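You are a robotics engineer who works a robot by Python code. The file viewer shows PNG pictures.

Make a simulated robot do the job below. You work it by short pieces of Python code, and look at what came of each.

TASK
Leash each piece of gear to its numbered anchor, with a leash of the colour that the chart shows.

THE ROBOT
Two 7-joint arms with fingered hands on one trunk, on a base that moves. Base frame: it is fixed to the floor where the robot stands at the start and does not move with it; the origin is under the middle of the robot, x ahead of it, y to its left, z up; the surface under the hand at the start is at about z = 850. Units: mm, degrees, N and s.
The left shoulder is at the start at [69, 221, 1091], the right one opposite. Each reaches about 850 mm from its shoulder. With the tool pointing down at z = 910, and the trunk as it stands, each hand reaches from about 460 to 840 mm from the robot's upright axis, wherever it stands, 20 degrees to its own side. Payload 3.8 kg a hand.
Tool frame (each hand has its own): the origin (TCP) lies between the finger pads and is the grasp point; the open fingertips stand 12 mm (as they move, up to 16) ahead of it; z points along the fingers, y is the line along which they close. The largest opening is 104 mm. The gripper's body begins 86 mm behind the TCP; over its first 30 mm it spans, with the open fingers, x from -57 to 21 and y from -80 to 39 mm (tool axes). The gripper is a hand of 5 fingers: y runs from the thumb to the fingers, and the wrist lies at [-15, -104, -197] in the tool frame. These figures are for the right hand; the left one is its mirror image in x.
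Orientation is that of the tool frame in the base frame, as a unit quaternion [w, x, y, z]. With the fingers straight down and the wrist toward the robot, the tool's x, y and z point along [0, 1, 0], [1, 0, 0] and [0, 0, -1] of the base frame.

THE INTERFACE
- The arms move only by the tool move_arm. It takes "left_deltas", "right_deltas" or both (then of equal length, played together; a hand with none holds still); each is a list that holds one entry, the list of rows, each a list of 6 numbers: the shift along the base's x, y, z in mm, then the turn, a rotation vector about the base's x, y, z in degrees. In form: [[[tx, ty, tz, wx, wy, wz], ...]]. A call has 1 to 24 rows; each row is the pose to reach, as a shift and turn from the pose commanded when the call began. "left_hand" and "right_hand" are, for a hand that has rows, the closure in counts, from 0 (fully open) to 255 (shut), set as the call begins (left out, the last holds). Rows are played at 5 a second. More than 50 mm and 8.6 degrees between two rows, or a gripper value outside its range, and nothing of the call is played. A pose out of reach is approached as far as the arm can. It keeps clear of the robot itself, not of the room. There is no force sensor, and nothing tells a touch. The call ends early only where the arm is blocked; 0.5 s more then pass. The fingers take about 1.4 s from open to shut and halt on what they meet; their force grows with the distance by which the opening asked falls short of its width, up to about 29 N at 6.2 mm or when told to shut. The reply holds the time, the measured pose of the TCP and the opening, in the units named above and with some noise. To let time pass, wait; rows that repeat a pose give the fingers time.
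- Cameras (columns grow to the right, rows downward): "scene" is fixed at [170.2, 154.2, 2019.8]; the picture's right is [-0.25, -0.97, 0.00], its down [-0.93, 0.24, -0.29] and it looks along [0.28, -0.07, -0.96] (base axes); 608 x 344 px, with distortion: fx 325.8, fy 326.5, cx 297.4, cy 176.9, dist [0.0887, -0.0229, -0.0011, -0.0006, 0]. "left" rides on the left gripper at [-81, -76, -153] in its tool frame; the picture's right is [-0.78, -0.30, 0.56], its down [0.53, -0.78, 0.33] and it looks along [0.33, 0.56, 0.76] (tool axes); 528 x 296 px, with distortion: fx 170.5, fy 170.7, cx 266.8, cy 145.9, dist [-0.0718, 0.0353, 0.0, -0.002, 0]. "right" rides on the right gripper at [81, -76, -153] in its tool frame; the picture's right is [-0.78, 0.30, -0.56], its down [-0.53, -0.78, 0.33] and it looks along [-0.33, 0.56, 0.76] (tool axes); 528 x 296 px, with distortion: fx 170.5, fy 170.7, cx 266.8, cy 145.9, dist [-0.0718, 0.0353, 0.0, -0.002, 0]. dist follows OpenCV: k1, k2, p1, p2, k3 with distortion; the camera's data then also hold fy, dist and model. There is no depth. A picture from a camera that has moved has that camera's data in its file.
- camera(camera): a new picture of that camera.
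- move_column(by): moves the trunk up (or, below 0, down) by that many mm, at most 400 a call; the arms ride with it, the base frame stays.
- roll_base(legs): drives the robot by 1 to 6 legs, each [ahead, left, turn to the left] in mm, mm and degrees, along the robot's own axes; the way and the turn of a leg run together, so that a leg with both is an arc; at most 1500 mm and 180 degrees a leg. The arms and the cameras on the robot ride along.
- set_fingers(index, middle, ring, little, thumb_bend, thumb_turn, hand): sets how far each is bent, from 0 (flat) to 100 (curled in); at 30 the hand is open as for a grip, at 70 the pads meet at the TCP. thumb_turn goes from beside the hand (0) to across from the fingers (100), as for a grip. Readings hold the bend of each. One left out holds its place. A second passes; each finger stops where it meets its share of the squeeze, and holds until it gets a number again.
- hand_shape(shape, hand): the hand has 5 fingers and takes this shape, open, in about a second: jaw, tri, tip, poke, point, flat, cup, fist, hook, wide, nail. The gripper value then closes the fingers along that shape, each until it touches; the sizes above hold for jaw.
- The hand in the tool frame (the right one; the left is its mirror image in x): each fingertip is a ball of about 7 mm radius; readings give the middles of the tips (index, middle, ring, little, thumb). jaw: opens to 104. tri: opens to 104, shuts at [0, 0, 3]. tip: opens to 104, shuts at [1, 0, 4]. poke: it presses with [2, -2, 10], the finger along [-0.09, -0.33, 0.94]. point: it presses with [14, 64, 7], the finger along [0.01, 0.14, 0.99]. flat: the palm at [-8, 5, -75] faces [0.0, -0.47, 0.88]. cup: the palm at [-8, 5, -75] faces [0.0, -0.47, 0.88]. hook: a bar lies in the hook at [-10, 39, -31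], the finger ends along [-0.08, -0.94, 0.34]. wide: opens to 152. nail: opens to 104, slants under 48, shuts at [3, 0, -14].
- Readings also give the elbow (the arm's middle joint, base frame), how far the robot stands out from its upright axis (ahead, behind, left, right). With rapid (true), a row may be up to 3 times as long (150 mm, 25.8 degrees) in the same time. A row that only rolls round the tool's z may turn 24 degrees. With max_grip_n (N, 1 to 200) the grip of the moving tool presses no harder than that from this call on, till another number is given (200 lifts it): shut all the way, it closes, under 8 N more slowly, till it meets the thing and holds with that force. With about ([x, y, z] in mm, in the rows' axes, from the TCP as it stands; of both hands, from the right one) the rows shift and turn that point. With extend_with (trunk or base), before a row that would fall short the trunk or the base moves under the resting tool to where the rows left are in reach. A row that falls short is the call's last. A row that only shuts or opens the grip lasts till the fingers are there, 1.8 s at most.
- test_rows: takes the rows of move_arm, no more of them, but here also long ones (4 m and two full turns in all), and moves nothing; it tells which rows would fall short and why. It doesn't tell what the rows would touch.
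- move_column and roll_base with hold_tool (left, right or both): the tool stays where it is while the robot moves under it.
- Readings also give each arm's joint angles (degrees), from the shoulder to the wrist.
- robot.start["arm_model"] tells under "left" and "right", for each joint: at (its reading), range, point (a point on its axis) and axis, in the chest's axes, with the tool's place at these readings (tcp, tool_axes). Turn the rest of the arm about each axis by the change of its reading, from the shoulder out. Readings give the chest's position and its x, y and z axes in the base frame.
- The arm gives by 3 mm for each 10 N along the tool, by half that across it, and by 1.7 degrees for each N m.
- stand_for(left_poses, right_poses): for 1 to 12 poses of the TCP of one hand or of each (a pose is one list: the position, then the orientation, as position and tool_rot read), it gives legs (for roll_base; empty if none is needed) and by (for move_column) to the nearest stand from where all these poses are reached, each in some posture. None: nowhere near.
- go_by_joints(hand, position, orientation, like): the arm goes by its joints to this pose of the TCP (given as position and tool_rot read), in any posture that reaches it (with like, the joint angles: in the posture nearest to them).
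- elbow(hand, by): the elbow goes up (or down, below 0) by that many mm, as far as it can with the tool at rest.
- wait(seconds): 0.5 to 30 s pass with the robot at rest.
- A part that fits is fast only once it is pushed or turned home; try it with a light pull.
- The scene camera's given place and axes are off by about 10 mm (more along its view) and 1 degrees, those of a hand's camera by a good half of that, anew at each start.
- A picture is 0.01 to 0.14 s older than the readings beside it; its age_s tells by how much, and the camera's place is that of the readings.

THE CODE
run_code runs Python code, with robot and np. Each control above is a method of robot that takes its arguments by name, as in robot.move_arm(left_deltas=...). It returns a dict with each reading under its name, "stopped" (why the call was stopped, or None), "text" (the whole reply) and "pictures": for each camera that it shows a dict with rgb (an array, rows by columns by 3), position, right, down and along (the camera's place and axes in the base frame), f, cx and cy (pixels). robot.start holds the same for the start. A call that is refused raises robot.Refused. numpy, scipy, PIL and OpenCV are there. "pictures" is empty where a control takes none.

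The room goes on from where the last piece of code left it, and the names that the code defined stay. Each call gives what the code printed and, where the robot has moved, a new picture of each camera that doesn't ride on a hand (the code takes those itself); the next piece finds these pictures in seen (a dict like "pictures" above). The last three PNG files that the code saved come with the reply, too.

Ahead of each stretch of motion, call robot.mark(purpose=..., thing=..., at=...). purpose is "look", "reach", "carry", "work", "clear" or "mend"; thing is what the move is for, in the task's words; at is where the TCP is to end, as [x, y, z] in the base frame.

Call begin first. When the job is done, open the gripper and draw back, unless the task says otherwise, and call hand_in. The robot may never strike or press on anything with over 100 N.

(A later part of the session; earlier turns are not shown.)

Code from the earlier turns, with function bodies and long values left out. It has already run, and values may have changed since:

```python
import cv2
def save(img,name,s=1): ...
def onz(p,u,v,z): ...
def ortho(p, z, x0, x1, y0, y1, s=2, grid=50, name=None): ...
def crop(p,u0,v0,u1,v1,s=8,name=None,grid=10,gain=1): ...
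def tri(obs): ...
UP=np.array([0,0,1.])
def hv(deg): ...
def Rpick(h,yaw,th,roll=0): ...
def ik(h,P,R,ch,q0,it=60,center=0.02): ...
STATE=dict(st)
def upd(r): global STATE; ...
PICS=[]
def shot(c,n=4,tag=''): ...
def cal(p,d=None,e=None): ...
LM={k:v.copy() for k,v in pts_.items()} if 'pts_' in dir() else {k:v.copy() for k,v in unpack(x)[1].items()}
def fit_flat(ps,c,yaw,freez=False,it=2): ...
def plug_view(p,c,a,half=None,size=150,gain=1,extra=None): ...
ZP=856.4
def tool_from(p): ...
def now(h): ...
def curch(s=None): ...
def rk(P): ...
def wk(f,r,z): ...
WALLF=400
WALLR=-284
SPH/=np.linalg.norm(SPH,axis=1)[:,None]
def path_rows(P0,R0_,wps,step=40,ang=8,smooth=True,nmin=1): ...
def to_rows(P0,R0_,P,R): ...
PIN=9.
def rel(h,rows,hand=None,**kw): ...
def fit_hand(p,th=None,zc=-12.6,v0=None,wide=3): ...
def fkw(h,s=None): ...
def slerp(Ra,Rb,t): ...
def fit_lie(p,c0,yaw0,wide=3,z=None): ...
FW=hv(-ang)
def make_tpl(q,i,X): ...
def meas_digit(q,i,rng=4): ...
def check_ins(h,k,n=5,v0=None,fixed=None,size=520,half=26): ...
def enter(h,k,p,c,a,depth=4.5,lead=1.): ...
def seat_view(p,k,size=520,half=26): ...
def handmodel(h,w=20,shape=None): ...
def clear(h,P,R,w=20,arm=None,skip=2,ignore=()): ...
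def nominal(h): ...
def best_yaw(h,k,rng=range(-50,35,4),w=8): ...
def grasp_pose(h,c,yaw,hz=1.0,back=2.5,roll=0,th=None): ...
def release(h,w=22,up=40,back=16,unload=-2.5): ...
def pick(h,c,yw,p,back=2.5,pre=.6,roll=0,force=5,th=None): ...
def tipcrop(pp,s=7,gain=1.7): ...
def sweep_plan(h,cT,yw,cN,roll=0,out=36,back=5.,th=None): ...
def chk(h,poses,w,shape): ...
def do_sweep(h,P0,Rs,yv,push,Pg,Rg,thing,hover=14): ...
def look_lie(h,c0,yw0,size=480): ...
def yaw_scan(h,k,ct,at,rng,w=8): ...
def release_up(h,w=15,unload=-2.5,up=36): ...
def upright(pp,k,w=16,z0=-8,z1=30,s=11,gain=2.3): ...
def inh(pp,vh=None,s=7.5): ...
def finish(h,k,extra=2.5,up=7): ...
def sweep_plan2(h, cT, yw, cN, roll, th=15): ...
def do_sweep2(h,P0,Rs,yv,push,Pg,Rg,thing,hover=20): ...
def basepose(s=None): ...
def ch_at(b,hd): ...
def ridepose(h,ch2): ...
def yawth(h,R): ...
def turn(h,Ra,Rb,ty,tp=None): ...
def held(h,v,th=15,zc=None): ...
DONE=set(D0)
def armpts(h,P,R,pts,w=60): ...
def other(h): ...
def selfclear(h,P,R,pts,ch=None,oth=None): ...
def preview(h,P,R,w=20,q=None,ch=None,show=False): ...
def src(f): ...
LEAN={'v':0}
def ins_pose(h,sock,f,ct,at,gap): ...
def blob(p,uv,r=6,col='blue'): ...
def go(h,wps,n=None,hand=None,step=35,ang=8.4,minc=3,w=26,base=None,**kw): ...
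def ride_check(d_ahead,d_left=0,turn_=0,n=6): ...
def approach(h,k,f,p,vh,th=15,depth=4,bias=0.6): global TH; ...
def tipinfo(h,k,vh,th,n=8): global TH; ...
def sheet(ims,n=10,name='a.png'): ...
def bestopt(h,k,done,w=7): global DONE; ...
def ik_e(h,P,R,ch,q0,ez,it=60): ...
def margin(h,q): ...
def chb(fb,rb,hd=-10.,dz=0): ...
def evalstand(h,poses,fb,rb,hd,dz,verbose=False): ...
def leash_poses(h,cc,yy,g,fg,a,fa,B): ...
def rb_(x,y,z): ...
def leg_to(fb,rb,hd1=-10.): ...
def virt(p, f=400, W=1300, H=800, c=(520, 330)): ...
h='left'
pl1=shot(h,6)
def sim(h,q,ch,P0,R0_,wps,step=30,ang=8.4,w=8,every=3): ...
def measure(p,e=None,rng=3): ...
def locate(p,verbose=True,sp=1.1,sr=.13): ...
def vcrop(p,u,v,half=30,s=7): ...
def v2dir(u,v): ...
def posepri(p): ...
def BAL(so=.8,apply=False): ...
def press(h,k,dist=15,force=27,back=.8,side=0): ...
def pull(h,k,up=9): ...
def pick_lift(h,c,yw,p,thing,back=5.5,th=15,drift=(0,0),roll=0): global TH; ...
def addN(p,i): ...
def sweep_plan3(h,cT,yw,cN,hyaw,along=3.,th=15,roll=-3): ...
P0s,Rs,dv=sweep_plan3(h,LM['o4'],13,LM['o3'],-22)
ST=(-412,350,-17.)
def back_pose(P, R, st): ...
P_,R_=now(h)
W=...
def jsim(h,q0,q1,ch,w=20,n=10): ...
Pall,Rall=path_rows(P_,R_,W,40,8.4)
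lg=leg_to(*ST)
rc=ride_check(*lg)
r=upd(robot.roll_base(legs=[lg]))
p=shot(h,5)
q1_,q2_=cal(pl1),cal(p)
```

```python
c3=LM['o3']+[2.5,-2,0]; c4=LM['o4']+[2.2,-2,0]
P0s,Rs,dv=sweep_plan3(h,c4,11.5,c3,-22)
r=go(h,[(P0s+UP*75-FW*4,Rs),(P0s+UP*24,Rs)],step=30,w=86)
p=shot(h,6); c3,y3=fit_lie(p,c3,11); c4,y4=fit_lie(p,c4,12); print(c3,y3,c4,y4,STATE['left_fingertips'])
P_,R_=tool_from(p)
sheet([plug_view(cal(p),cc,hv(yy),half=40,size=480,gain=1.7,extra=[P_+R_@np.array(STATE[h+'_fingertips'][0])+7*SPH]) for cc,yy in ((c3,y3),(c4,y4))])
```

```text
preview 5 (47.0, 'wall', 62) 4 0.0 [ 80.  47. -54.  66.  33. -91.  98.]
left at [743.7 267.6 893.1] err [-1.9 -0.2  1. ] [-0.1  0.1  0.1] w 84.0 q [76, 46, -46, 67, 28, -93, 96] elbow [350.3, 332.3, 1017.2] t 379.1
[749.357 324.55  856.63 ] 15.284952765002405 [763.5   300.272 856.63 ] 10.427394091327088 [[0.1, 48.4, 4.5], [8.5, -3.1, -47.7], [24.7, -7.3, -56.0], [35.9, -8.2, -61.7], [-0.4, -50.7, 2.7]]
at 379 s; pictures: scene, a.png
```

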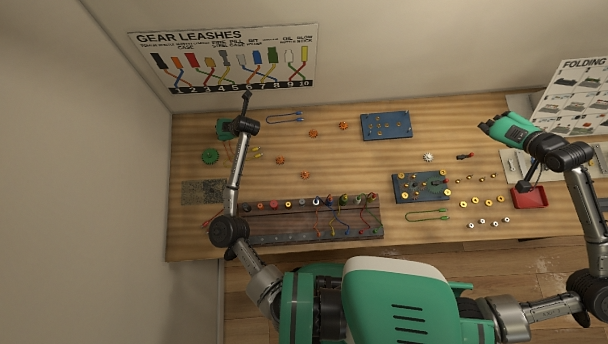

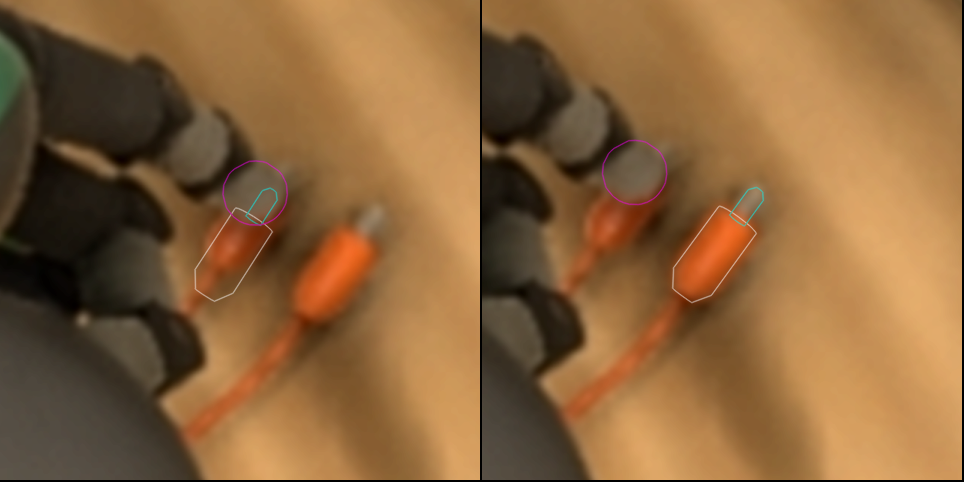

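```python
c3=c4+[-7.4,26.5,0]
P0s,Rs,dv=sweep_plan3(h,c4,10.5,c3,-22,along=2.5)
Pc=np.mean([tool_from(p)[0]],0); Pc[2]=np.mean([Pc[2],STATE[h+'_position'][2],fkw(h)[0][2]+.3])
dpush=hv(-90)*26
robot.mark(purpose='work',thing='orange leash plug, slid clear of its neighbour',at=(P0s+dpush).round(0).tolist())
Ps=[P0s+UP*12,P0s+UP*4,P0s+UP*.3,P0s+dpush*.12,P0s+dpush*.35,P0s+dpush*.6,P0s+dpush*.85,P0s+dpush]
r=rel(h,to_rows(Pc,R_,np.array(Ps),np.array([Rs]*len(Ps))))
p=shot(h,5); c4n,y4n=fit_lie(p,c4+dpush*.85,-5,wide=6); print(c4n,y4n)
sheet([plug_view(cal(p),c4n,hv(y4n),half=50,size=560,gain=1.7)])
```

```text
left at [744.9 244.1 868.6] moved [  1.2 -23.5 -24.5] [ 0.   0.  -0.1] w 84.0 tips [0.1, 48.4, 4.5] [-0.4, -50.7, 2.7] t 381.0
[764.965 277.613 856.63 ] 5.915020298914834
at 381 s; pictures: scene, a.png
```

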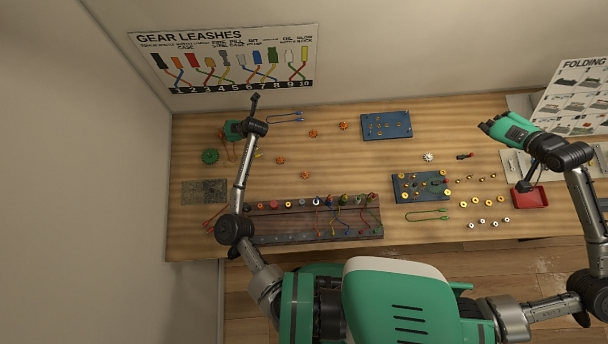

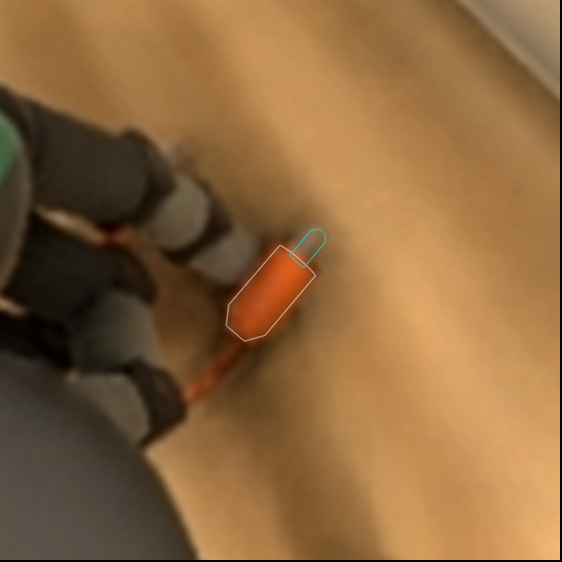

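```python
THB=17; HY=3
Pg,Rg=grasp_pose(h,c4n,HY,hz=.9,back=5.5,th=THB); print(clear(h,Pg,Rg,24,ignore=('table',)))
robot.mark(purpose='reach',thing='orange leash plug',at=Pg.round(0).tolist())
Pa,Ra=tool_from(p); Pe=Pg+UP*15; d=Pe-Pa
Ps=[Pa+d*[t,t,0]+UP*(z+d[2]*u) for t,z,u in ((.1,6,0),(.3,10,0),(.55,9,0),(.8,5,.1),(1,0,.4),(1,0,1))]
Rr=slerp(Ra,Rg,[.08,.28,.52,.78,1,1])
print(preview(h,np.array(Ps),Rr,w=30))
r=rel(h,to_rows(Pa,Ra,np.array(Ps),Rr),hand=200)
p,c,yw,im=look_lie(h,c4n,y4n); sheet([im],1)
```

```text
[(8.4, 'wall', 62), (36.1, 'ob4', 39), (117.7, 'ob2', 45)]
(((8.4, 'wall', 62), 4), np.float64(0.0), array([ 83.,  32., -52.,  42.,  18., -96., 115.]))
left at [760.7 277.4 857.8] moved [ 15.8  33.3 -10.9] [ 3.  -2.7 25.2] w 20.3 tips [-3.3, 14.0, -15.3] [-2.6, -18.5, -16.2] t 382.7
lie [766.6 276.1 856.6] 10.7 was [765.  277.6 856.6] 5.9
at 383 s; pictures: scene, a.png
```

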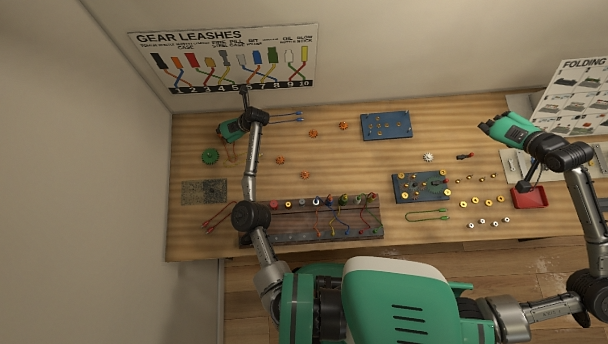

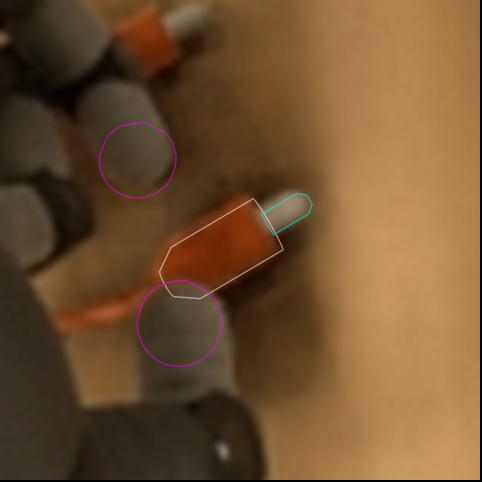

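```python
c=np.array([766,277,ZP])
p,vh=pick_lift(h,c,3.5,p,'orange leash plug',back=5.5,th=THB,drift=(-9,2))
print(STATE['left_elbow'],STATE['left_joint angles'])
```

```text
left at [761.8 276.6 842.2] err [-0.3 -0.5 -0.6] [ 0.3 -0.1 -0.4] w 22.4 q [81, 31, -49, 41, 15, -94, 115] t 383.6
["left joints allow a turn about the tool's z of: [110.0, -10.0]"]
left at [761.3 276.8 842.2] moved [-0.5  0.2 -0. ] [-0.  0.  0.] w 10.7 tips [-2.1, 10.9, -13.4] [-2.1, -14.3, -14.8] t 384.4
left at [752.  278.5 884.6] moved [-9.3  1.6 42.5] [-0.  0.  0.] w 6.7 tips [-4.1, 9.5, -13.0] [-3.1, -13.4, -15.1] t 386.1
in hand [-7.6 -2.2  4.7] [ -6.5  -1.1 -10.6]
[372.1, 273.0, 1030.4] [83.0, 34.6, -49.9, 48.7, 17.6, -100.6, 113.7]
at 386 s; pictures: scene, a.png
```

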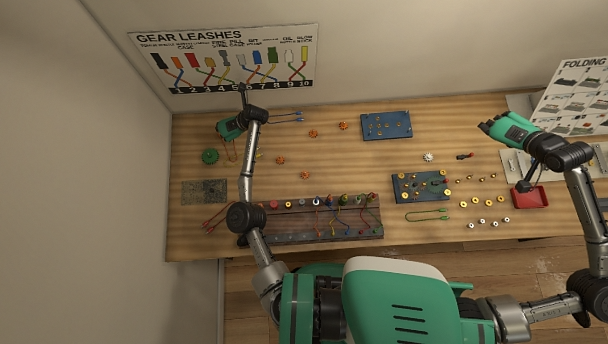

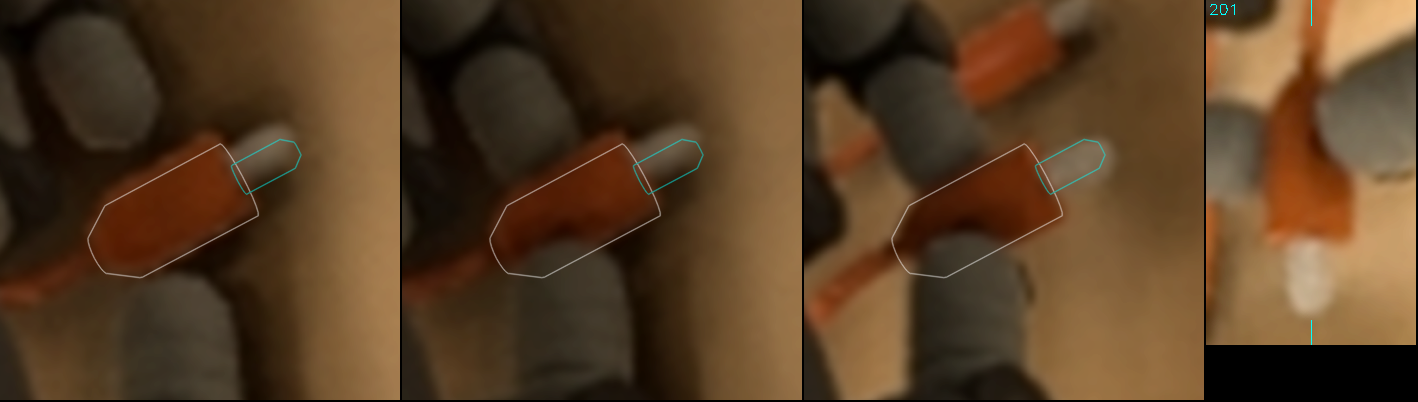

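```python
vh=np.array([-8.4,-1.6,1.5]); ct,at=held(h,vh,THB)
ST=(-490,410,-10.)
P_,R_=now(h); Pq,Rq=back_pose(wk(158,48,1160),Rpick(h,-100,-2),ST); print(rk(Pq),yawth(h,Rq))
W1=[(np.array([728,292,950.]),Rpick(h,-8,16)),(np.array([702,305,1050.]),Rpick(h,-32,12)),(np.array([688,305,1135.]),Rpick(h,-58,8)),(np.array([678,285,1165.]),Rpick(h,-80,4)),(Pq,Rq)]
q,Pa,Ra=sim(h,np.array(STATE['left_joint angles']),curch(),P_,R_,W1)
F=-16; LEAN['v']=0
print(yaw_scan(h,'G1',ct,at,(-30,-16,-5)))
Pa,Ra=wk(158,48,1160),Rpick(h,-100,-2); Ph,Rh=ins_pose(h,LM['G1'],F,ct,at,PIN+36)
W2=[(Pa-UP*52,turn(h,Ra,Rh,.1,.02)),(wk(128,36,1086),turn(h,Ra,Rh,.35,.15)),(wk(78,20,1048),turn(h,Ra,Rh,.7,.5)),(Ph+UP*20+FW*14,turn(h,Ra,Rh,1,.92)),(Ph,Rh)]
_=sim(h,q,chb(*ST),Pa,Ra,W2+[(Ph-UP*45,Rh)],step=18)
```

```text
(np.float64(272.25508687760373), np.float64(65.78228284053196)) (np.float64(-106.8282145286638), np.float64(-2.002746682975571))
0 [742. 284. 912.] [  82.   40.  -49.   58.   20. -103.  110.] 0.0 el [-72.  -6.] 1029 [(32.5, 'wall', 62), (46.8, 'G1', 100)] 322
3 [716. 298. 994.] [  87.   52.  -50.   73.   31. -105.   94.] 0.0 el [-101.  -55.] 1059 [(75.9, 'wall', 62), (97.0, 'G1', 100)] 322
6 [ 698.  305. 1077.] [  99.   58.  -54.   76.   43. -102.   70.] 0.0 el [-120.  -78.] 1100 [(119.2, 'wall', 62), (141.2, 'side', 100)] 322
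9 [ 685.  299. 1143.] [111.  58. -58.  70.  55. -99.  44.] 0.0 el [-124.  -77.] 1135 [(119.0, 'wall', 7), (141.8, 'side', 100)] 322
12 [ 682.  253. 1164.] [116.  54. -62.  66.  65. -95.  25.] 0.0 el [-115.  -64.] 1153 [(107.5, 'wall', 7), (155.3, 'side', 100)] 322
15 [ 694.  166. 1160.] [118.  45. -66.  61.  71. -91.  11.] 0.0 el [-88. -26.] 1165 [(79.3, 'wall', 39), (178.5, 'G1', 100)] 322
[(-30, [(32.1, 'G2'), (43.8, 'table')]), (-16, [(29.6, 'G2'), (43.8, 'table')]), (-5, [(27.7, 'G2'), (38.8, 'rail')])]
0 [ 585.  204. 1142.] [116.  47. -66.  64.  73. -89.   9.] 0.0 el [-215.   -9.] 1156 [(195.0, 'wall', 7), (209.9, 'side', 100)] 322
3 [ 575.  210. 1100.] [110.  54. -66.  72.  80. -83.  -4.] 0.0 el [-235.  -34.] 1132 [(185.3, 'side', 100), (198.7, 'wall', 39)] 322
6 [ 549.  226. 1079.] [105.  64. -64.  83.  88. -78. -27.] 0.0 el [-275.  -64.] 1113 [(154.9, 'side', 100), (167.0, 'G1', 15)] 322
9 [ 521.  241. 1056.] [ 96.  78. -61.  97.  97. -66. -52.] 0.0 el [-338.  -92.] 1098 [(126.7, 'side', 100), (133.1, 'G1', 15)] 322
12 [ 494.  256. 1035.] [ 87.  94. -63. 107. 119. -48. -89.] 0.0 el [-417. -105.] 1104 [(102.7, 'G1', 15), (114.3, 'side', 100)] 322
15 [ 465.  272. 1014.] [ 101.  104.  -87.  107.  151.  -46. -143.] 0.0 el [-465. -102.] 1094 [(73.3, 'G1', 2), (92.7, 'G2', 3)] 322
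18 [451. 275. 967.] [ 126.  110. -116.  110.  151.  -44. -156.] 0.0 el [-488.  -94.] 1049 [(25.5, 'G1', 2), (45.8, 'G2', 3)] 322
19 [451. 275. 950.] [ 132.  111. -123.  109.  149.  -44. -157.] 0.0 el [-488.  -92.] 1036 [(9.4, 'G1', 2), (29.6, 'G2', 3)] 322
at 386 s; pictures: none, as the robot has not moved
```

```python
def simq(h,q,ch,P0,R0_,wps,step=20,ang=8.4):
    P,R=path_rows(P0,R0_,wps,step,ang); mm=1e9; wl=1e9; em=0
    for i in range(len(P)):
        q,e,pts=ik(h,P[i],R[i],ch,q,it=12,center=.004); mm=min(mm,margin(h,q)); wl=min(wl,rk(pts[3])[1]-WALLR-65); em=max(em,e)
    return q.round().astype(int).tolist(),round(mm),round(wl),round(em),int(pts[3][2])
qs=np.array([100,40,-45,62,50,-92,8.])
for st in ((-470,360,-10),(-490,410,-10),(-470,410,0),(-490,360,0),(-500,430,5)):
    for F in (-16,-4,6):
        Ph,Rh=ins_pose(h,LM['G1'],F,ct,at,PIN+36)
        W2=[(Pa-UP*52,turn(h,Ra,Rh,.1,.02)),(wk(128,36,1086),turn(h,Ra,Rh,.35,.15)),(wk(78,20,1048),turn(h,Ra,Rh,.7,.5)),(Ph+UP*20+FW*14,turn(h,Ra,Rh,1,.92)),(Ph,Rh),(Ph-UP*45,Rh)]
        q0_=ik(h,Pa,Ra,chb(*st),qs,it=30,center=0)[0]
        print(st,F,simq(h,q0_,chb(*st),Pa,Ra,W2),clear(h,Ph-UP*45,Rh,8,ignore=('G1',))[0])
```

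```text
(-470, 360, -10) -16 ([125, 114, -119, 121, 146, -37, -154], 12, 65, 0, 1040) (29.6, 'G2', 3)
(-470, 360, -10) -4 ([120, 117, -117, 129, 131, -21, -138], 14, 65, 0, 1044) (27.5, 'G2', 5)
(-470, 360, -10) 6 ([85, 114, -90, 136, 95, 2, -93], 7, 65, 0, 1119) (26.7, 'G2', 5)
(-490, 410, -10) -16 ([122, 109, -116, 109, 155, -43, -162], 4, 115, 0, 1055) (29.6, 'G2', 3)
(-490, 410, -10) -4 ([125, 115, -118, 119, 141, -28, -147], 18, 115, 0, 1041) (27.5, 'G2', 5)
(-490, 410, -10) 6 ([115, 115, -112, 126, 125, -13, -128], 17, 115, 0, 1059) (26.7, 'G2', 5)
(-470, 410, 0) -16 ([71, 93, -72, 107, 164, -39, -172], 0, 106, 24, 1094) (29.6, 'G2', 3)
(-470, 410, 0) -4 ([94, 97, -94, 117, 164, -21, -165], 0, 106, 2, 1090) (27.5, 'G2', 5)
(-470, 410, 0) 6 ([100, 99, -100, 124, 140, -7, -138], 19, 106, 0, 1087) (26.7, 'G2', 5)
(-490, 360, 0) -16 ([10, 69, 3, 112, 127, -41, -139], 19, 58, 0, 988) (29.6, 'G2', 3)
(-490, 360, 0) -4 ([61, 92, -61, 121, 158, -12, -157], 6, 56, 0, 1091) (27.5, 'G2', 5)
(-490, 360, 0) 6 ([64, 92, -66, 127, 34, -5, -31], 16, 56, 0, 1091) (26.7, 'G2', 5)
(-500, 430, 5) -16 ([31, 49, -1, 95, 111, -64, -137], 17, 149, 0, 919) (29.6, 'G2', 3)
(-500, 430, 5) -4 ([24, 60, -5, 105, 111, -42, -128], 17, 137, 0, 953) (27.5, 'G2', 5)
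(-500, 430, 5) 6 ([31, 78, -24, 112, 111, -18, -116], 18, 129, 0, 1030) (26.7, 'G2', 5)
at 386 s; pictures: none, as the robot has not moved
```

```python
ST=(-492,390,-10.)
P_,R_=now(h); Pq,Rq=back_pose(wk(158,48,1160),Rpick(h,-100,-2),ST)
W1=[(np.array([728,292,950.]),Rpick(h,-8,16)),(np.array([702,305,1050.]),Rpick(h,-32,12)),(np.array([688,305,1135.]),Rpick(h,-58,8)),(np.array([680,285,1165.]),Rpick(h,-80,4)),(Pq,Rq)]
robot.mark(purpose='carry',thing='orange leash',at=wk(158,48,1160).round(0).tolist())
r=go(h,W1,step=22,w=8)
p=shot(h,1); save(p['rgb'],'b.png',2); print(fit_hand(p,th=THB,v0=vh)[2])
```

```text
preview 21 (28.6, 'wall', 62) 0 0.0 [120.  44. -70.  62.  73. -90.  14.]
left at [ 691.6  148.4 1162.3] err [1.6 1.7 2.3] [ 0.2 -0.1  0.6] w 7.0 q [107, 37, -42, 61, 53, -100, 9] elbow [374.6, 287.5, 1135.1] t 390.9
[-7.809 -1.915 -4.92 ]
at 391 s; pictures: scene, b.png
```

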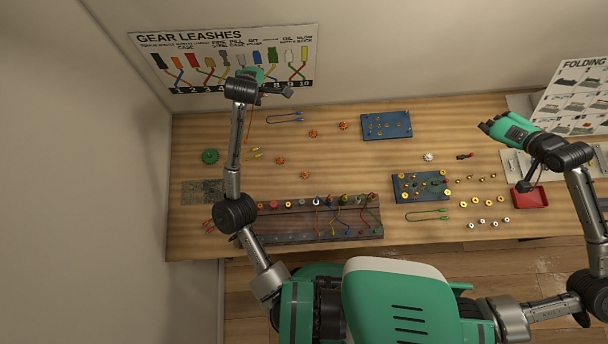

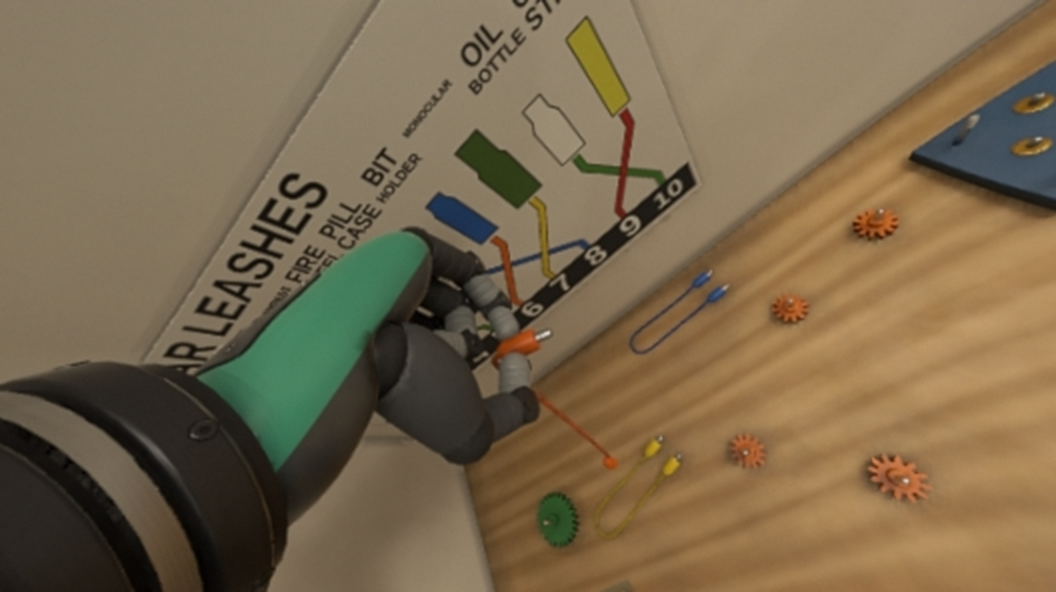

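```python
lg=leg_to(*ST); print(lg); rc=ride_check(*lg,n=3); print(rc); assert min(x[0] for o in rc for x in o)>25
r=upd(robot.roll_base(legs=[lg])); print(r['robot x, y, heading'],rk(basepose()[0]),rk(now(h)[0]))
import time
for i in range(3):
    p=shot(h,1); time.sleep(.25); 
save(p['rgb'],'b.png',2)
```

```text
[-75.2, -46.1, 6.8]
[[(218.5, 'gearbox', 0), (118.1, 'wall', 39)], [(218.0, 'gearbox', 0), (155.7, 'wall', 7)], [(218.0, 'gearbox', 0), (193.8, 'wall', 7)]]
[-114.0, -15.4, -10.2] (np.float64(-489.17371947343554), np.float64(388.97331115901267)) (np.float64(161.57513846067172), np.float64(46.102136022476934))
at 398 s; pictures: scene, b.png
```

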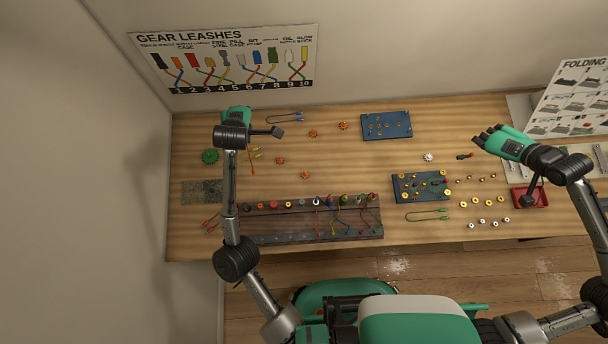

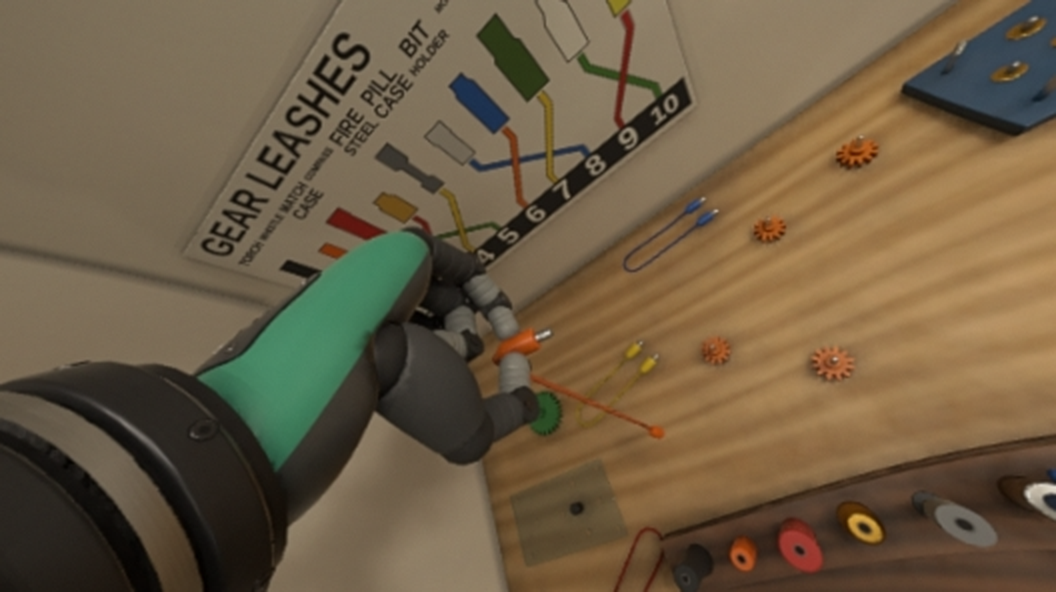

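```python
p=shot(h,4); v_=fit_hand(p,th=THB,v0=vh)[2]; print(v_)
uv=blob(p,(327,199),14); print(uv,rk(onz(cal(p),*uv,920)))
vh=.3*vh+.7*v_; ct,at=held(h,vh,THB); F=-6
Ph,Rh=ins_pose(h,LM['G1'],F,ct,at,PIN+36); Pa,Ra=now(h)
W2=[(Pa-UP*52,turn(h,Ra,Rh,.1,.02)),(wk(130,36,1086),turn(h,Ra,Rh,.35,.15)),(wk(80,20,1048),turn(h,Ra,Rh,.7,.5)),(Ph+UP*20+FW*14,turn(h,Ra,Rh,1,.92)),(Ph,Rh)]
_=sim(h,np.array(STATE['left_joint angles']),curch(),Pa,Ra,W2+[(Ph-UP*45,Rh)],step=18)
save(p['rgb'],'b.png',1.5)
```

```text
[-7.785 -2.069 -3.569]
[323.83 200.05] (np.float64(152.97644615913575), np.float64(35.26661344897841))
0 [ 588.  205. 1144.] [105.  40. -44.  65.  57. -98.   8.] 0.0 el [-187.   -5.] 1125 [(187.2, 'rail', 100), (192.0, 'wall', 7)] 322
3 [ 577.  211. 1101.] [100.  49. -48.  74.  68. -90.  -2.] 0.0 el [-214.  -39.] 1103 [(174.7, 'rail', 100), (180.0, 'side', 100)] 322
6 [ 547.  228. 1076.] [ 93.  62. -49.  90.  78. -81. -21.] 0.0 el [-267.  -81.] 1087 [(137.5, 'side', 100), (161.8, 'G1', 15)] 322
9 [ 517.  244. 1051.] [ 82.  79. -47. 106.  88. -63. -43.] 0.0 el [-345. -116.] 1085 [(103.3, 'side', 100), (124.7, 'G1', 15)] 322
12 [ 486.  262. 1029.] [ 74. 101. -56. 117. 117. -32. -84.] 0.0 el [-446. -123.] 1123 [(91.9, 'G1', 15), (95.6, 'side', 100)] 322
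15 [ 457.  276. 1001.] [ 111.  111. -100.  120.  146.  -29. -140.] 0.0 el [-499. -115.] 1075 [(59.0, 'G1', 14), (76.7, 'rail', 62)] 322
18 [451. 277. 949.] [ 133.  116. -126.  120.  139.  -30. -144.] 0.0 el [-507. -104.] 1021 [(10.1, 'G1', 2), (29.2, 'G2', 5)] 322
at 400 s; pictures: b.png
```

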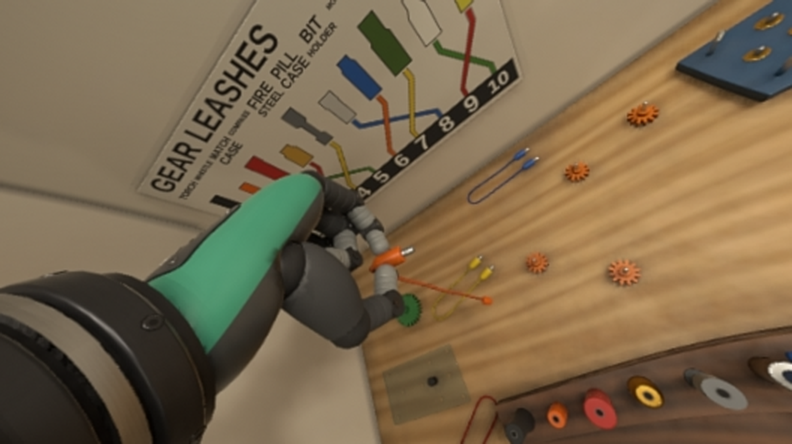

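```python
robot.mark(purpose='carry',thing='orange leash plug to the torch',at=Ph.round(0).tolist())
r=go(h,W2,step=16,ang=7,w=8)
TH=THB
p,c_,a_,v_,im=check_ins(h,'G1',v0=vh,size=500,half=40)
ps=shot('scene',4)
sheet([im,cv2.resize(p['rgb'],None,fx=1.7,fy=1.7,interpolation=cv2.INTER_CUBIC),ortho(cal(ps),ZP,380,700,100,400,s=1.56)],3,'d.png')
```

```text
preview 20 (52.5, 'G1', 14) 19 0.0 [ 119.  113. -108.  121.  144.  -29. -141.]
left at [452.6 277.4 994.1] err [ 1.2 -0.  -0.3] [0.  0.3 0.2] w 7.0 q [99, 112, -93, 121, 161, -26, -154] elbow [-37.9, 481.7, 1094.6] t 405.3
locate ['G1', 'A1', 'G3', 'G5', 'G6', 'G7', 'G8'] rms 0.48 shift [-2.8  0.3  2.4] prior [-0.8  0.4  0.5] cam shift [-2.64  0.44  2.13 -0.03  0.12  0.02]
G1 fit [-9.1 -2.4  2.6] tip-sock: depth -2.5 left -1.8 up 37.0 lean depth 1.9 left -4.3
at 407 s; pictures: scene, d.png
```

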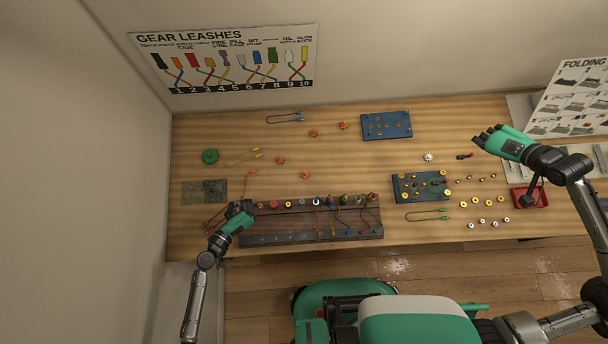

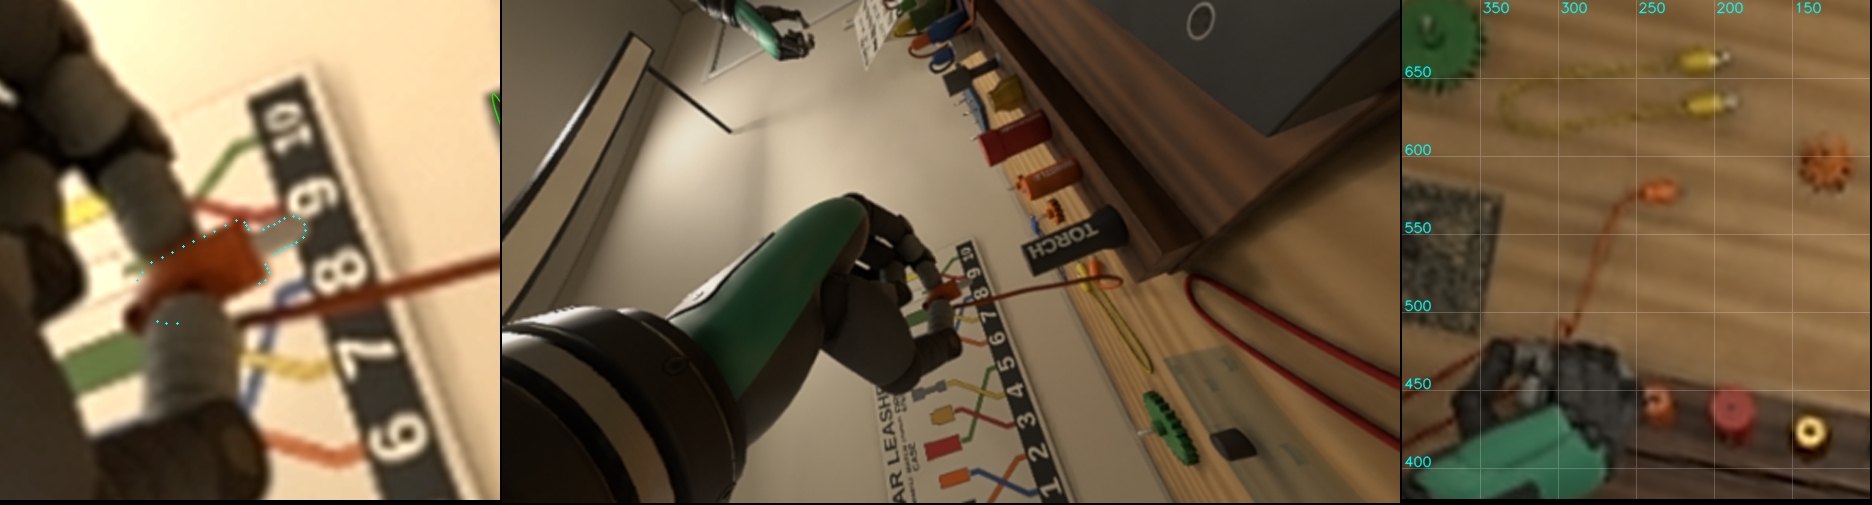

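```python
vh=np.array([-8.8,-2.3,0.])
print(robot.test_rows(left_deltas=[[[0,0,-10*i,0,0,0] for i in range(1,7)]])['text'][:60])
p,vh,ok=approach(h,'G1',F,p,vh,th=THB,bias=.2); print(ok,STATE['left_elbow'],STATE['left_joint angles'])
```

```text
every row is in reach
left fingertips at the last pose, as n
left at [450.8 276.9 960.6] err [ 0.1 -0.6 -2.8] [-0.1 -0.1 -0.2] w 7.1 q [109, 112, -105, 120, 156, -26, -156] t 412.8
["left joints allow a turn about the tool's z of: [170.0, -50.0]"]
locate ['G1', 'A1', 'G2', 'G3', 'G4', 'G5', 'G6', 'G7', 'G8', 'G9'] rms 0.44 shift [-0.5  0.4  2.6] prior [0.8 0.6 1.3] cam shift [-0.54  0.21  2.3   0.07  0.08  0.04]
G1 fit [-9.  -3.2  2.1] tip-sock: depth -2.2 left 0.0 up 3.3 lean depth 1.1 left -1.9
fit change 0.3 held [-7.4 -1.4 -9.9] offset [ 1.  -0.7  4. ]
left at [449.6 277.3 953.1] moved [-1.4  0.3 -7.2] [-0.  0. -0.] w 6.4 tips [-2.6, 9.4, -14.7] [-2.9, -13.5, -15.2] t 414.6
locate ['G1', 'A1', 'G2', 'G3', 'G4', 'G5', 'G6', 'G7', 'G8', 'G9'] rms 0.44 shift [ 0.4 -0.   2.4] prior [0.2 1.  0.6] cam shift [ 0.31 -0.25  2.02  0.1   0.09  0.06]
[450.1 277.3 955.4]
True [-39.7, 482.2, 1057.9] [116.0, 112.4, -112.1, 119.8, 150.7, -26.6, -153.6]
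at 415 s; pictures: scene, a.png
```

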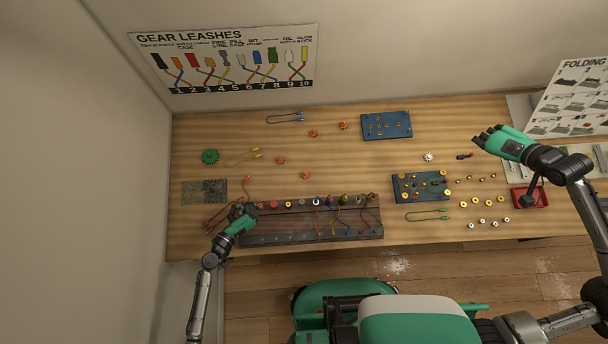

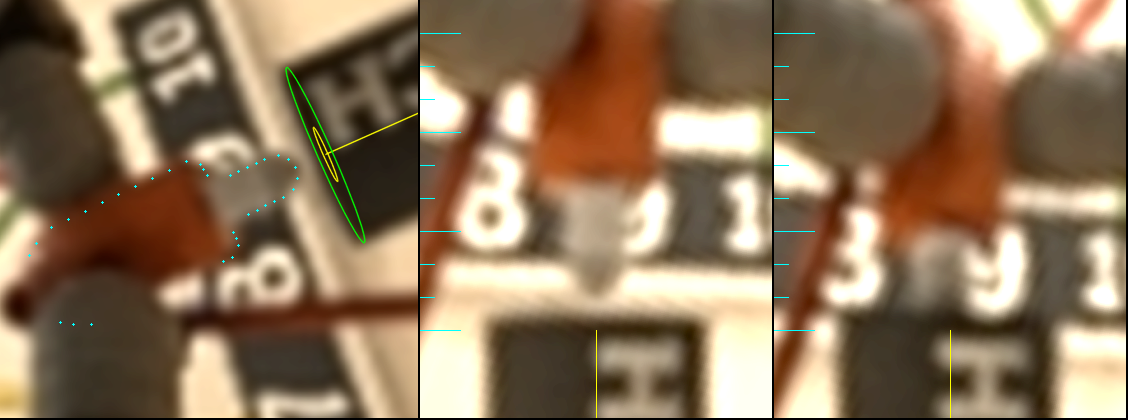

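```python
pprev=PICS[-2]
p,v_,los,lat=tipinfo(h,'G1',vh,THB,n=12)
sheet([inh(pprev),inh(p),upright(p,'G1',w=14,z0=-6,z1=26,s=18,gain=2.6)],10)
print([(x['id'],x['cam']) for x in PICS[-6:]])
```

```text
locate ['G1', 'A1', 'G2', 'G3', 'G4', 'G5', 'G6', 'G7', 'G8', 'G9'] rms 0.44 shift [ 0.4 -0.1  2.4] prior [0.2 1.  0.6] cam shift [ 0.33 -0.28  2.03  0.09  0.08  0.05]
loc [450.1 277.2 955.4] depth 1.2 left 1.1 up -1.2
cam [449.7 277.3 953.1] depth 0.8 left 1.0 up -3.6
read [450.2 279.8 953.7] depth -0.1 left 3.3 up -2.9
fk [449.9 277.9 954.2] depth 0.6 left 1.6 up -2.4
fit [-6.2 -3.6 -0.5] held [-4.6 -2.1 -9.8] tips [-2.6, 9.4, -14.7] [-2.9, -13.5, -15.2] los [ 0.84 -0.54  0.  ] cam [287. 377. 915.]
[(206, 'left'), (207, 'left'), (208, 'scene'), (209, 'left'), (210, 'left'), (211, 'left')]
at 415 s; pictures: a.png
```

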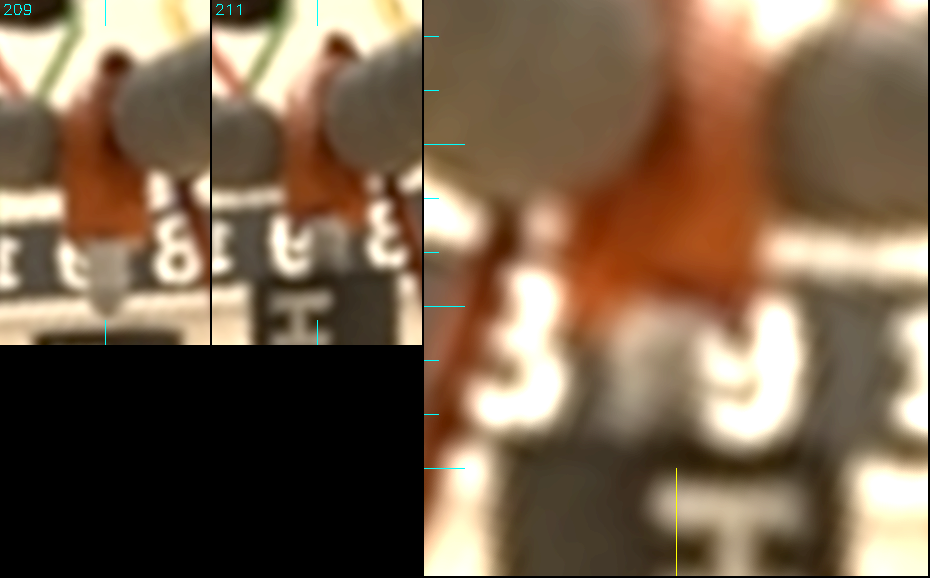

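```python
s_=-lat*1.5-los*.7
r=rel(h,[UP*1.2+s_*.2,UP*1.2+s_*.7,UP*.4+s_,s_-UP*1.2])
p,v_,los,lat=tipinfo(h,'G1',v_,THB)
sheet([inh(PICS[-2]),inh(p),upright(p,'G1',w=14,z0=-6,z1=26,s=18,gain=2.6)],10)
```

```text
left at [449.5 278.2 952.5] moved [-0.2  0.9 -0.6] [0. 0. 0.] w 6.0 tips [-3.2, 8.9, -13.2] [-1.8, -13.3, -15.4] t 416.1
locate ['G1', 'A1', 'G2', 'G3', 'G4', 'G5', 'G6', 'G7', 'G8', 'G9'] rms 0.44 shift [-1.2 -1.2  1.6] prior [-0.3 -0.3  0.2] cam shift [-1.19 -1.21  1.33  0.03  0.1   0.08]
loc [448.2 277.1 954.1] depth -1.2 left -5.2 up 0.3
cam [449.5 278.2 952.5] depth -0.8 left -3.6 up -1.4
read [449.1 277.8 951.9] depth -0.9 left -4.2 up -2.0
fk [448.9 277.8 953.6] depth -1.0 left -4.2 up -0.3
fit [-2.4  0.6  6.2] held [ -3.    0.1 -13.5] tips [-3.2, 8.9, -13.2] [-1.8, -13.3, -15.4] los [ 0.85 -0.53  0.  ] cam [285. 377. 914.]
at 416 s; pictures: scene, a.png
```

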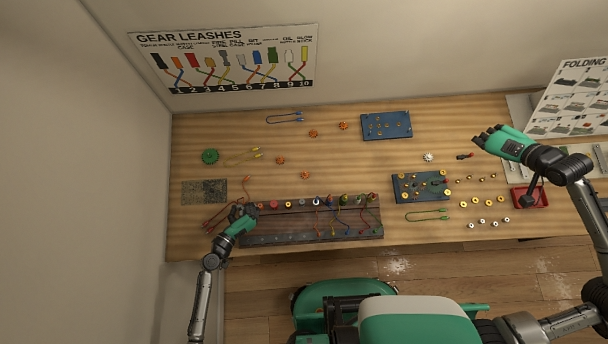

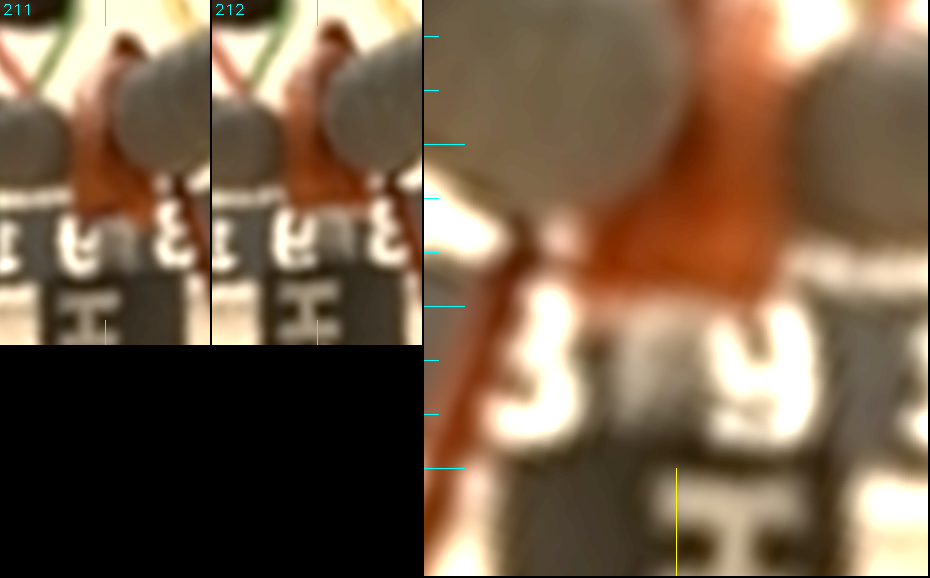

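```python
robot.mark(purpose='mend',thing='orange leash plug at the torch',at=[450,278,958])
r=rel(h,[UP*2.5+lat*.4,UP*5+lat*.8])
p=shot(h,12); P_,R_,q=locate(p); print(P_.round(1))
sheet([inh(PICS[-2]),inh(p),upright(p,'G1',w=14,z0=-4,z1=32,s=18,gain=2.2),crop(p,245,150,295,195,14,gain=2.2)],10)
```

```text
left at [450.7 277.8 956.6] moved [ 1.2 -0.4  4.1] [-0.1  0.  -0.1] w 5.9 tips [-3.3, 8.6, -13.3] [-2.8, -13.8, -14.7] t 417.0
locate ['A1', 'G2', 'G3', 'G4', 'G5', 'G6', 'G7', 'G8', 'G9'] rms 0.46 shift [-2.1  0.8  2.5] prior [-1.   0.9  0.3] cam shift [-2.13  0.58  2.18  0.1   0.06 -0.02]
[448.7 278.6 959.3]
at 418 s; pictures: scene, a.png
```

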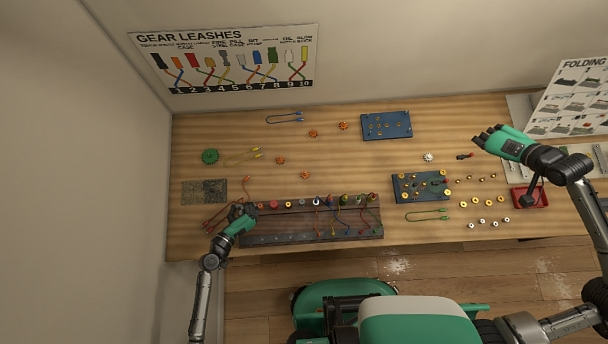

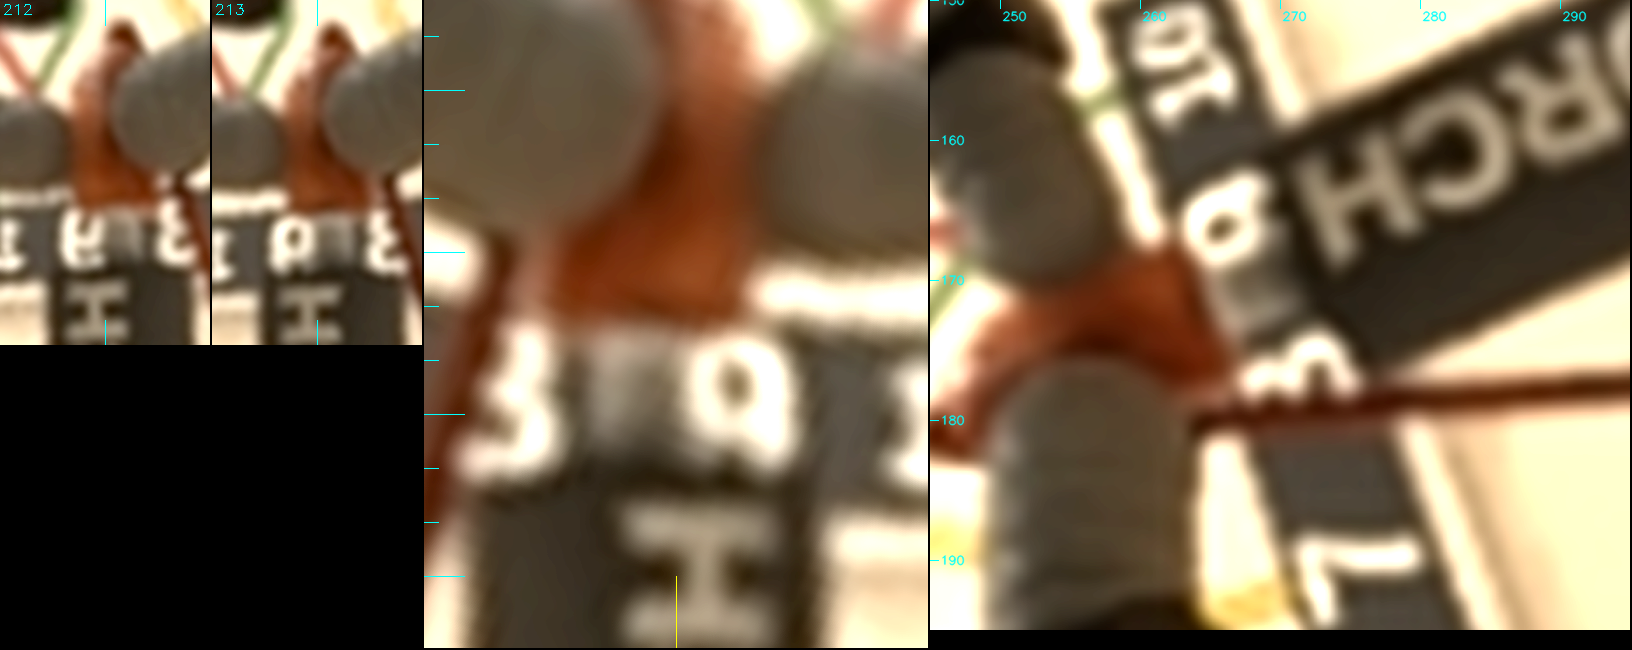

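```python
robot.mark(purpose='work',thing='leash plug into torch',at=[450,277,946])
s_=-lat*1.0+los*1.3
r=rel(h,[-UP*2.5+s_*.6,-UP*5+s_])
r=rel(h,[[0,0,0]]+[-UP*z for z in (2.5,5,7.5,10,12.5,14)],max_grip_n=29)
p=shot(h,8); P_,R_,q=locate(p); print(P_.round(1))
sheet([inh(p),upright(p,'G1',w=16,z0=-6,z1=30,s=14,gain=2.2),seat_view(p,'G1',500)],10)
```

```text
left at [451.4 276.5 952.4] moved [ 0.6 -1.2 -4.3] [-0.  -0.1  0.1] w 5.9 tips [-3.3, 8.6, -13.3] [-2.8, -13.8, -14.7] t 418.5
left at [450.  277.5 942.9] moved [-1.4  1.  -9.5] [ 0.1 -0.3  0.1] w 4.1 tips [-3.9, 7.8, -13.5] [-1.9, -12.4, -15.6] t 420.1
locate ['G1', 'G2', 'G3', 'G4', 'G5', 'G6', 'G7', 'G8', 'G9'] rms 0.36 shift [-1.  -0.2  3.4] prior [-0.2  0.1  1.2] cam shift [-0.97 -0.27  3.17  0.05  0.05 -0.05]
[449.  277.3 946.4]
at 420 s; pictures: scene, a.png
```

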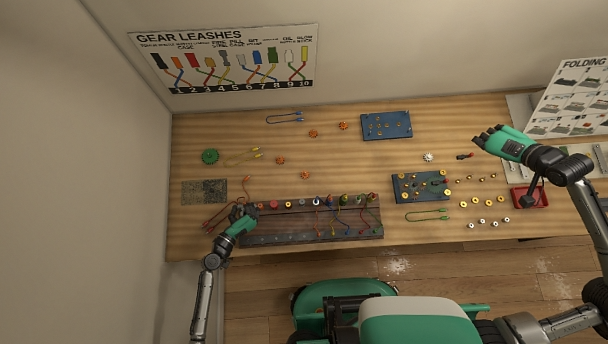

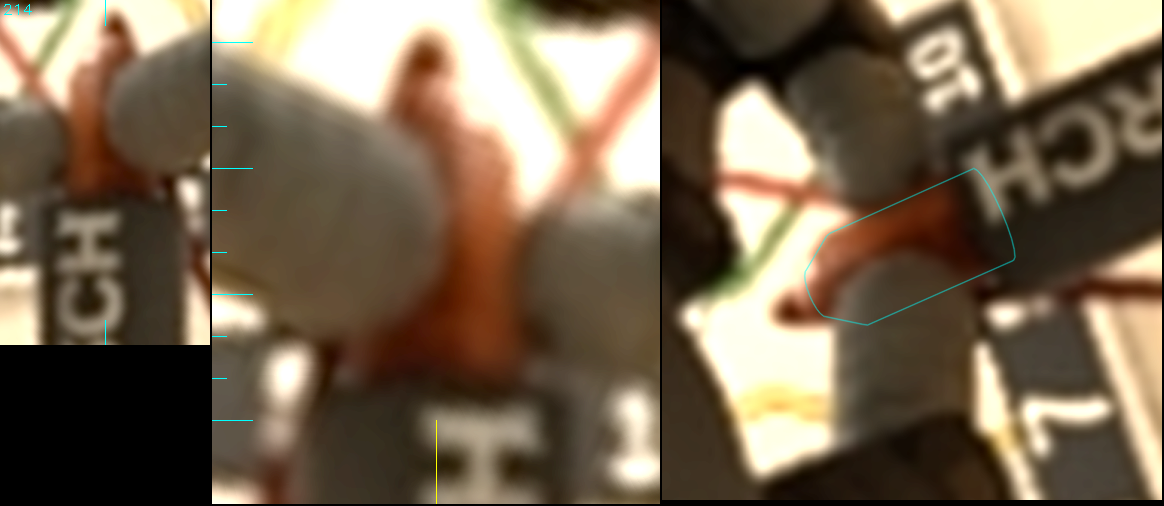

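```python
r=rel(h,[-UP*1.3,-UP*2.5,-UP*2.5,UP*2,UP*5.5])
p=shot(h,5); print(locate(p)[0].round(1)); im1=upright(p,'G1'); DONE.add('G1')
r=release_up(h,w=17,unload=0,up=44)
p=shot(h,6); locate(p); ps=shot('scene',6)
cB,yB=fit_flat([cal(ps)],np.array([575,237,ZP]),-90)[:2]; print(cB,yB,rk(cB))
sheet([im1,upright(p,'G1'),seat_view(p,'G1',418),ortho(cal(ps),ZP,420,700,100,380,s=1.5)])
```

```text
left at [451.8 275.8 944. ] moved [ 1.7 -1.7  1. ] [ 0.1  0.3 -0.1] w 3.1 tips [-3.5, 7.7, -14.3] [-2.9, -12.4, -15.4] t 421.8
locate ['G1', 'G2', 'G3', 'G4', 'G5', 'G6', 'G7', 'G8', 'G9'] rms 0.38 shift [-2.1  0.7  2.3] prior [-1.1  1.   0.5] cam shift [-2.07  0.55  2.07  0.05  0.05 -0.02]
[449.7 276.5 946.2]
left at [442.6 277.9 986.9] moved [-9.1  2.1 42.9] [-0.1  0.1  0.1] w 17.9 tips [-3.0, 15.8, -12.7] [-3.1, -17.5, -15.2] t 424.7
locate ['G1', 'A1', 'G3', 'G4', 'G5', 'G6', 'G7', 'G8', 'G9'] rms 0.59 shift [-1.3 -1.3  2.2] prior [-0.6  0.1  0.9] cam shift [-1.21 -1.14  2.27 -0.07  0.02  0.07]
[574.576 247.402 856.63 ] -105.47650512612206 (np.float64(140.13288768745105), np.float64(7.596070078700473))
at 425 s; pictures: scene, a.png
```

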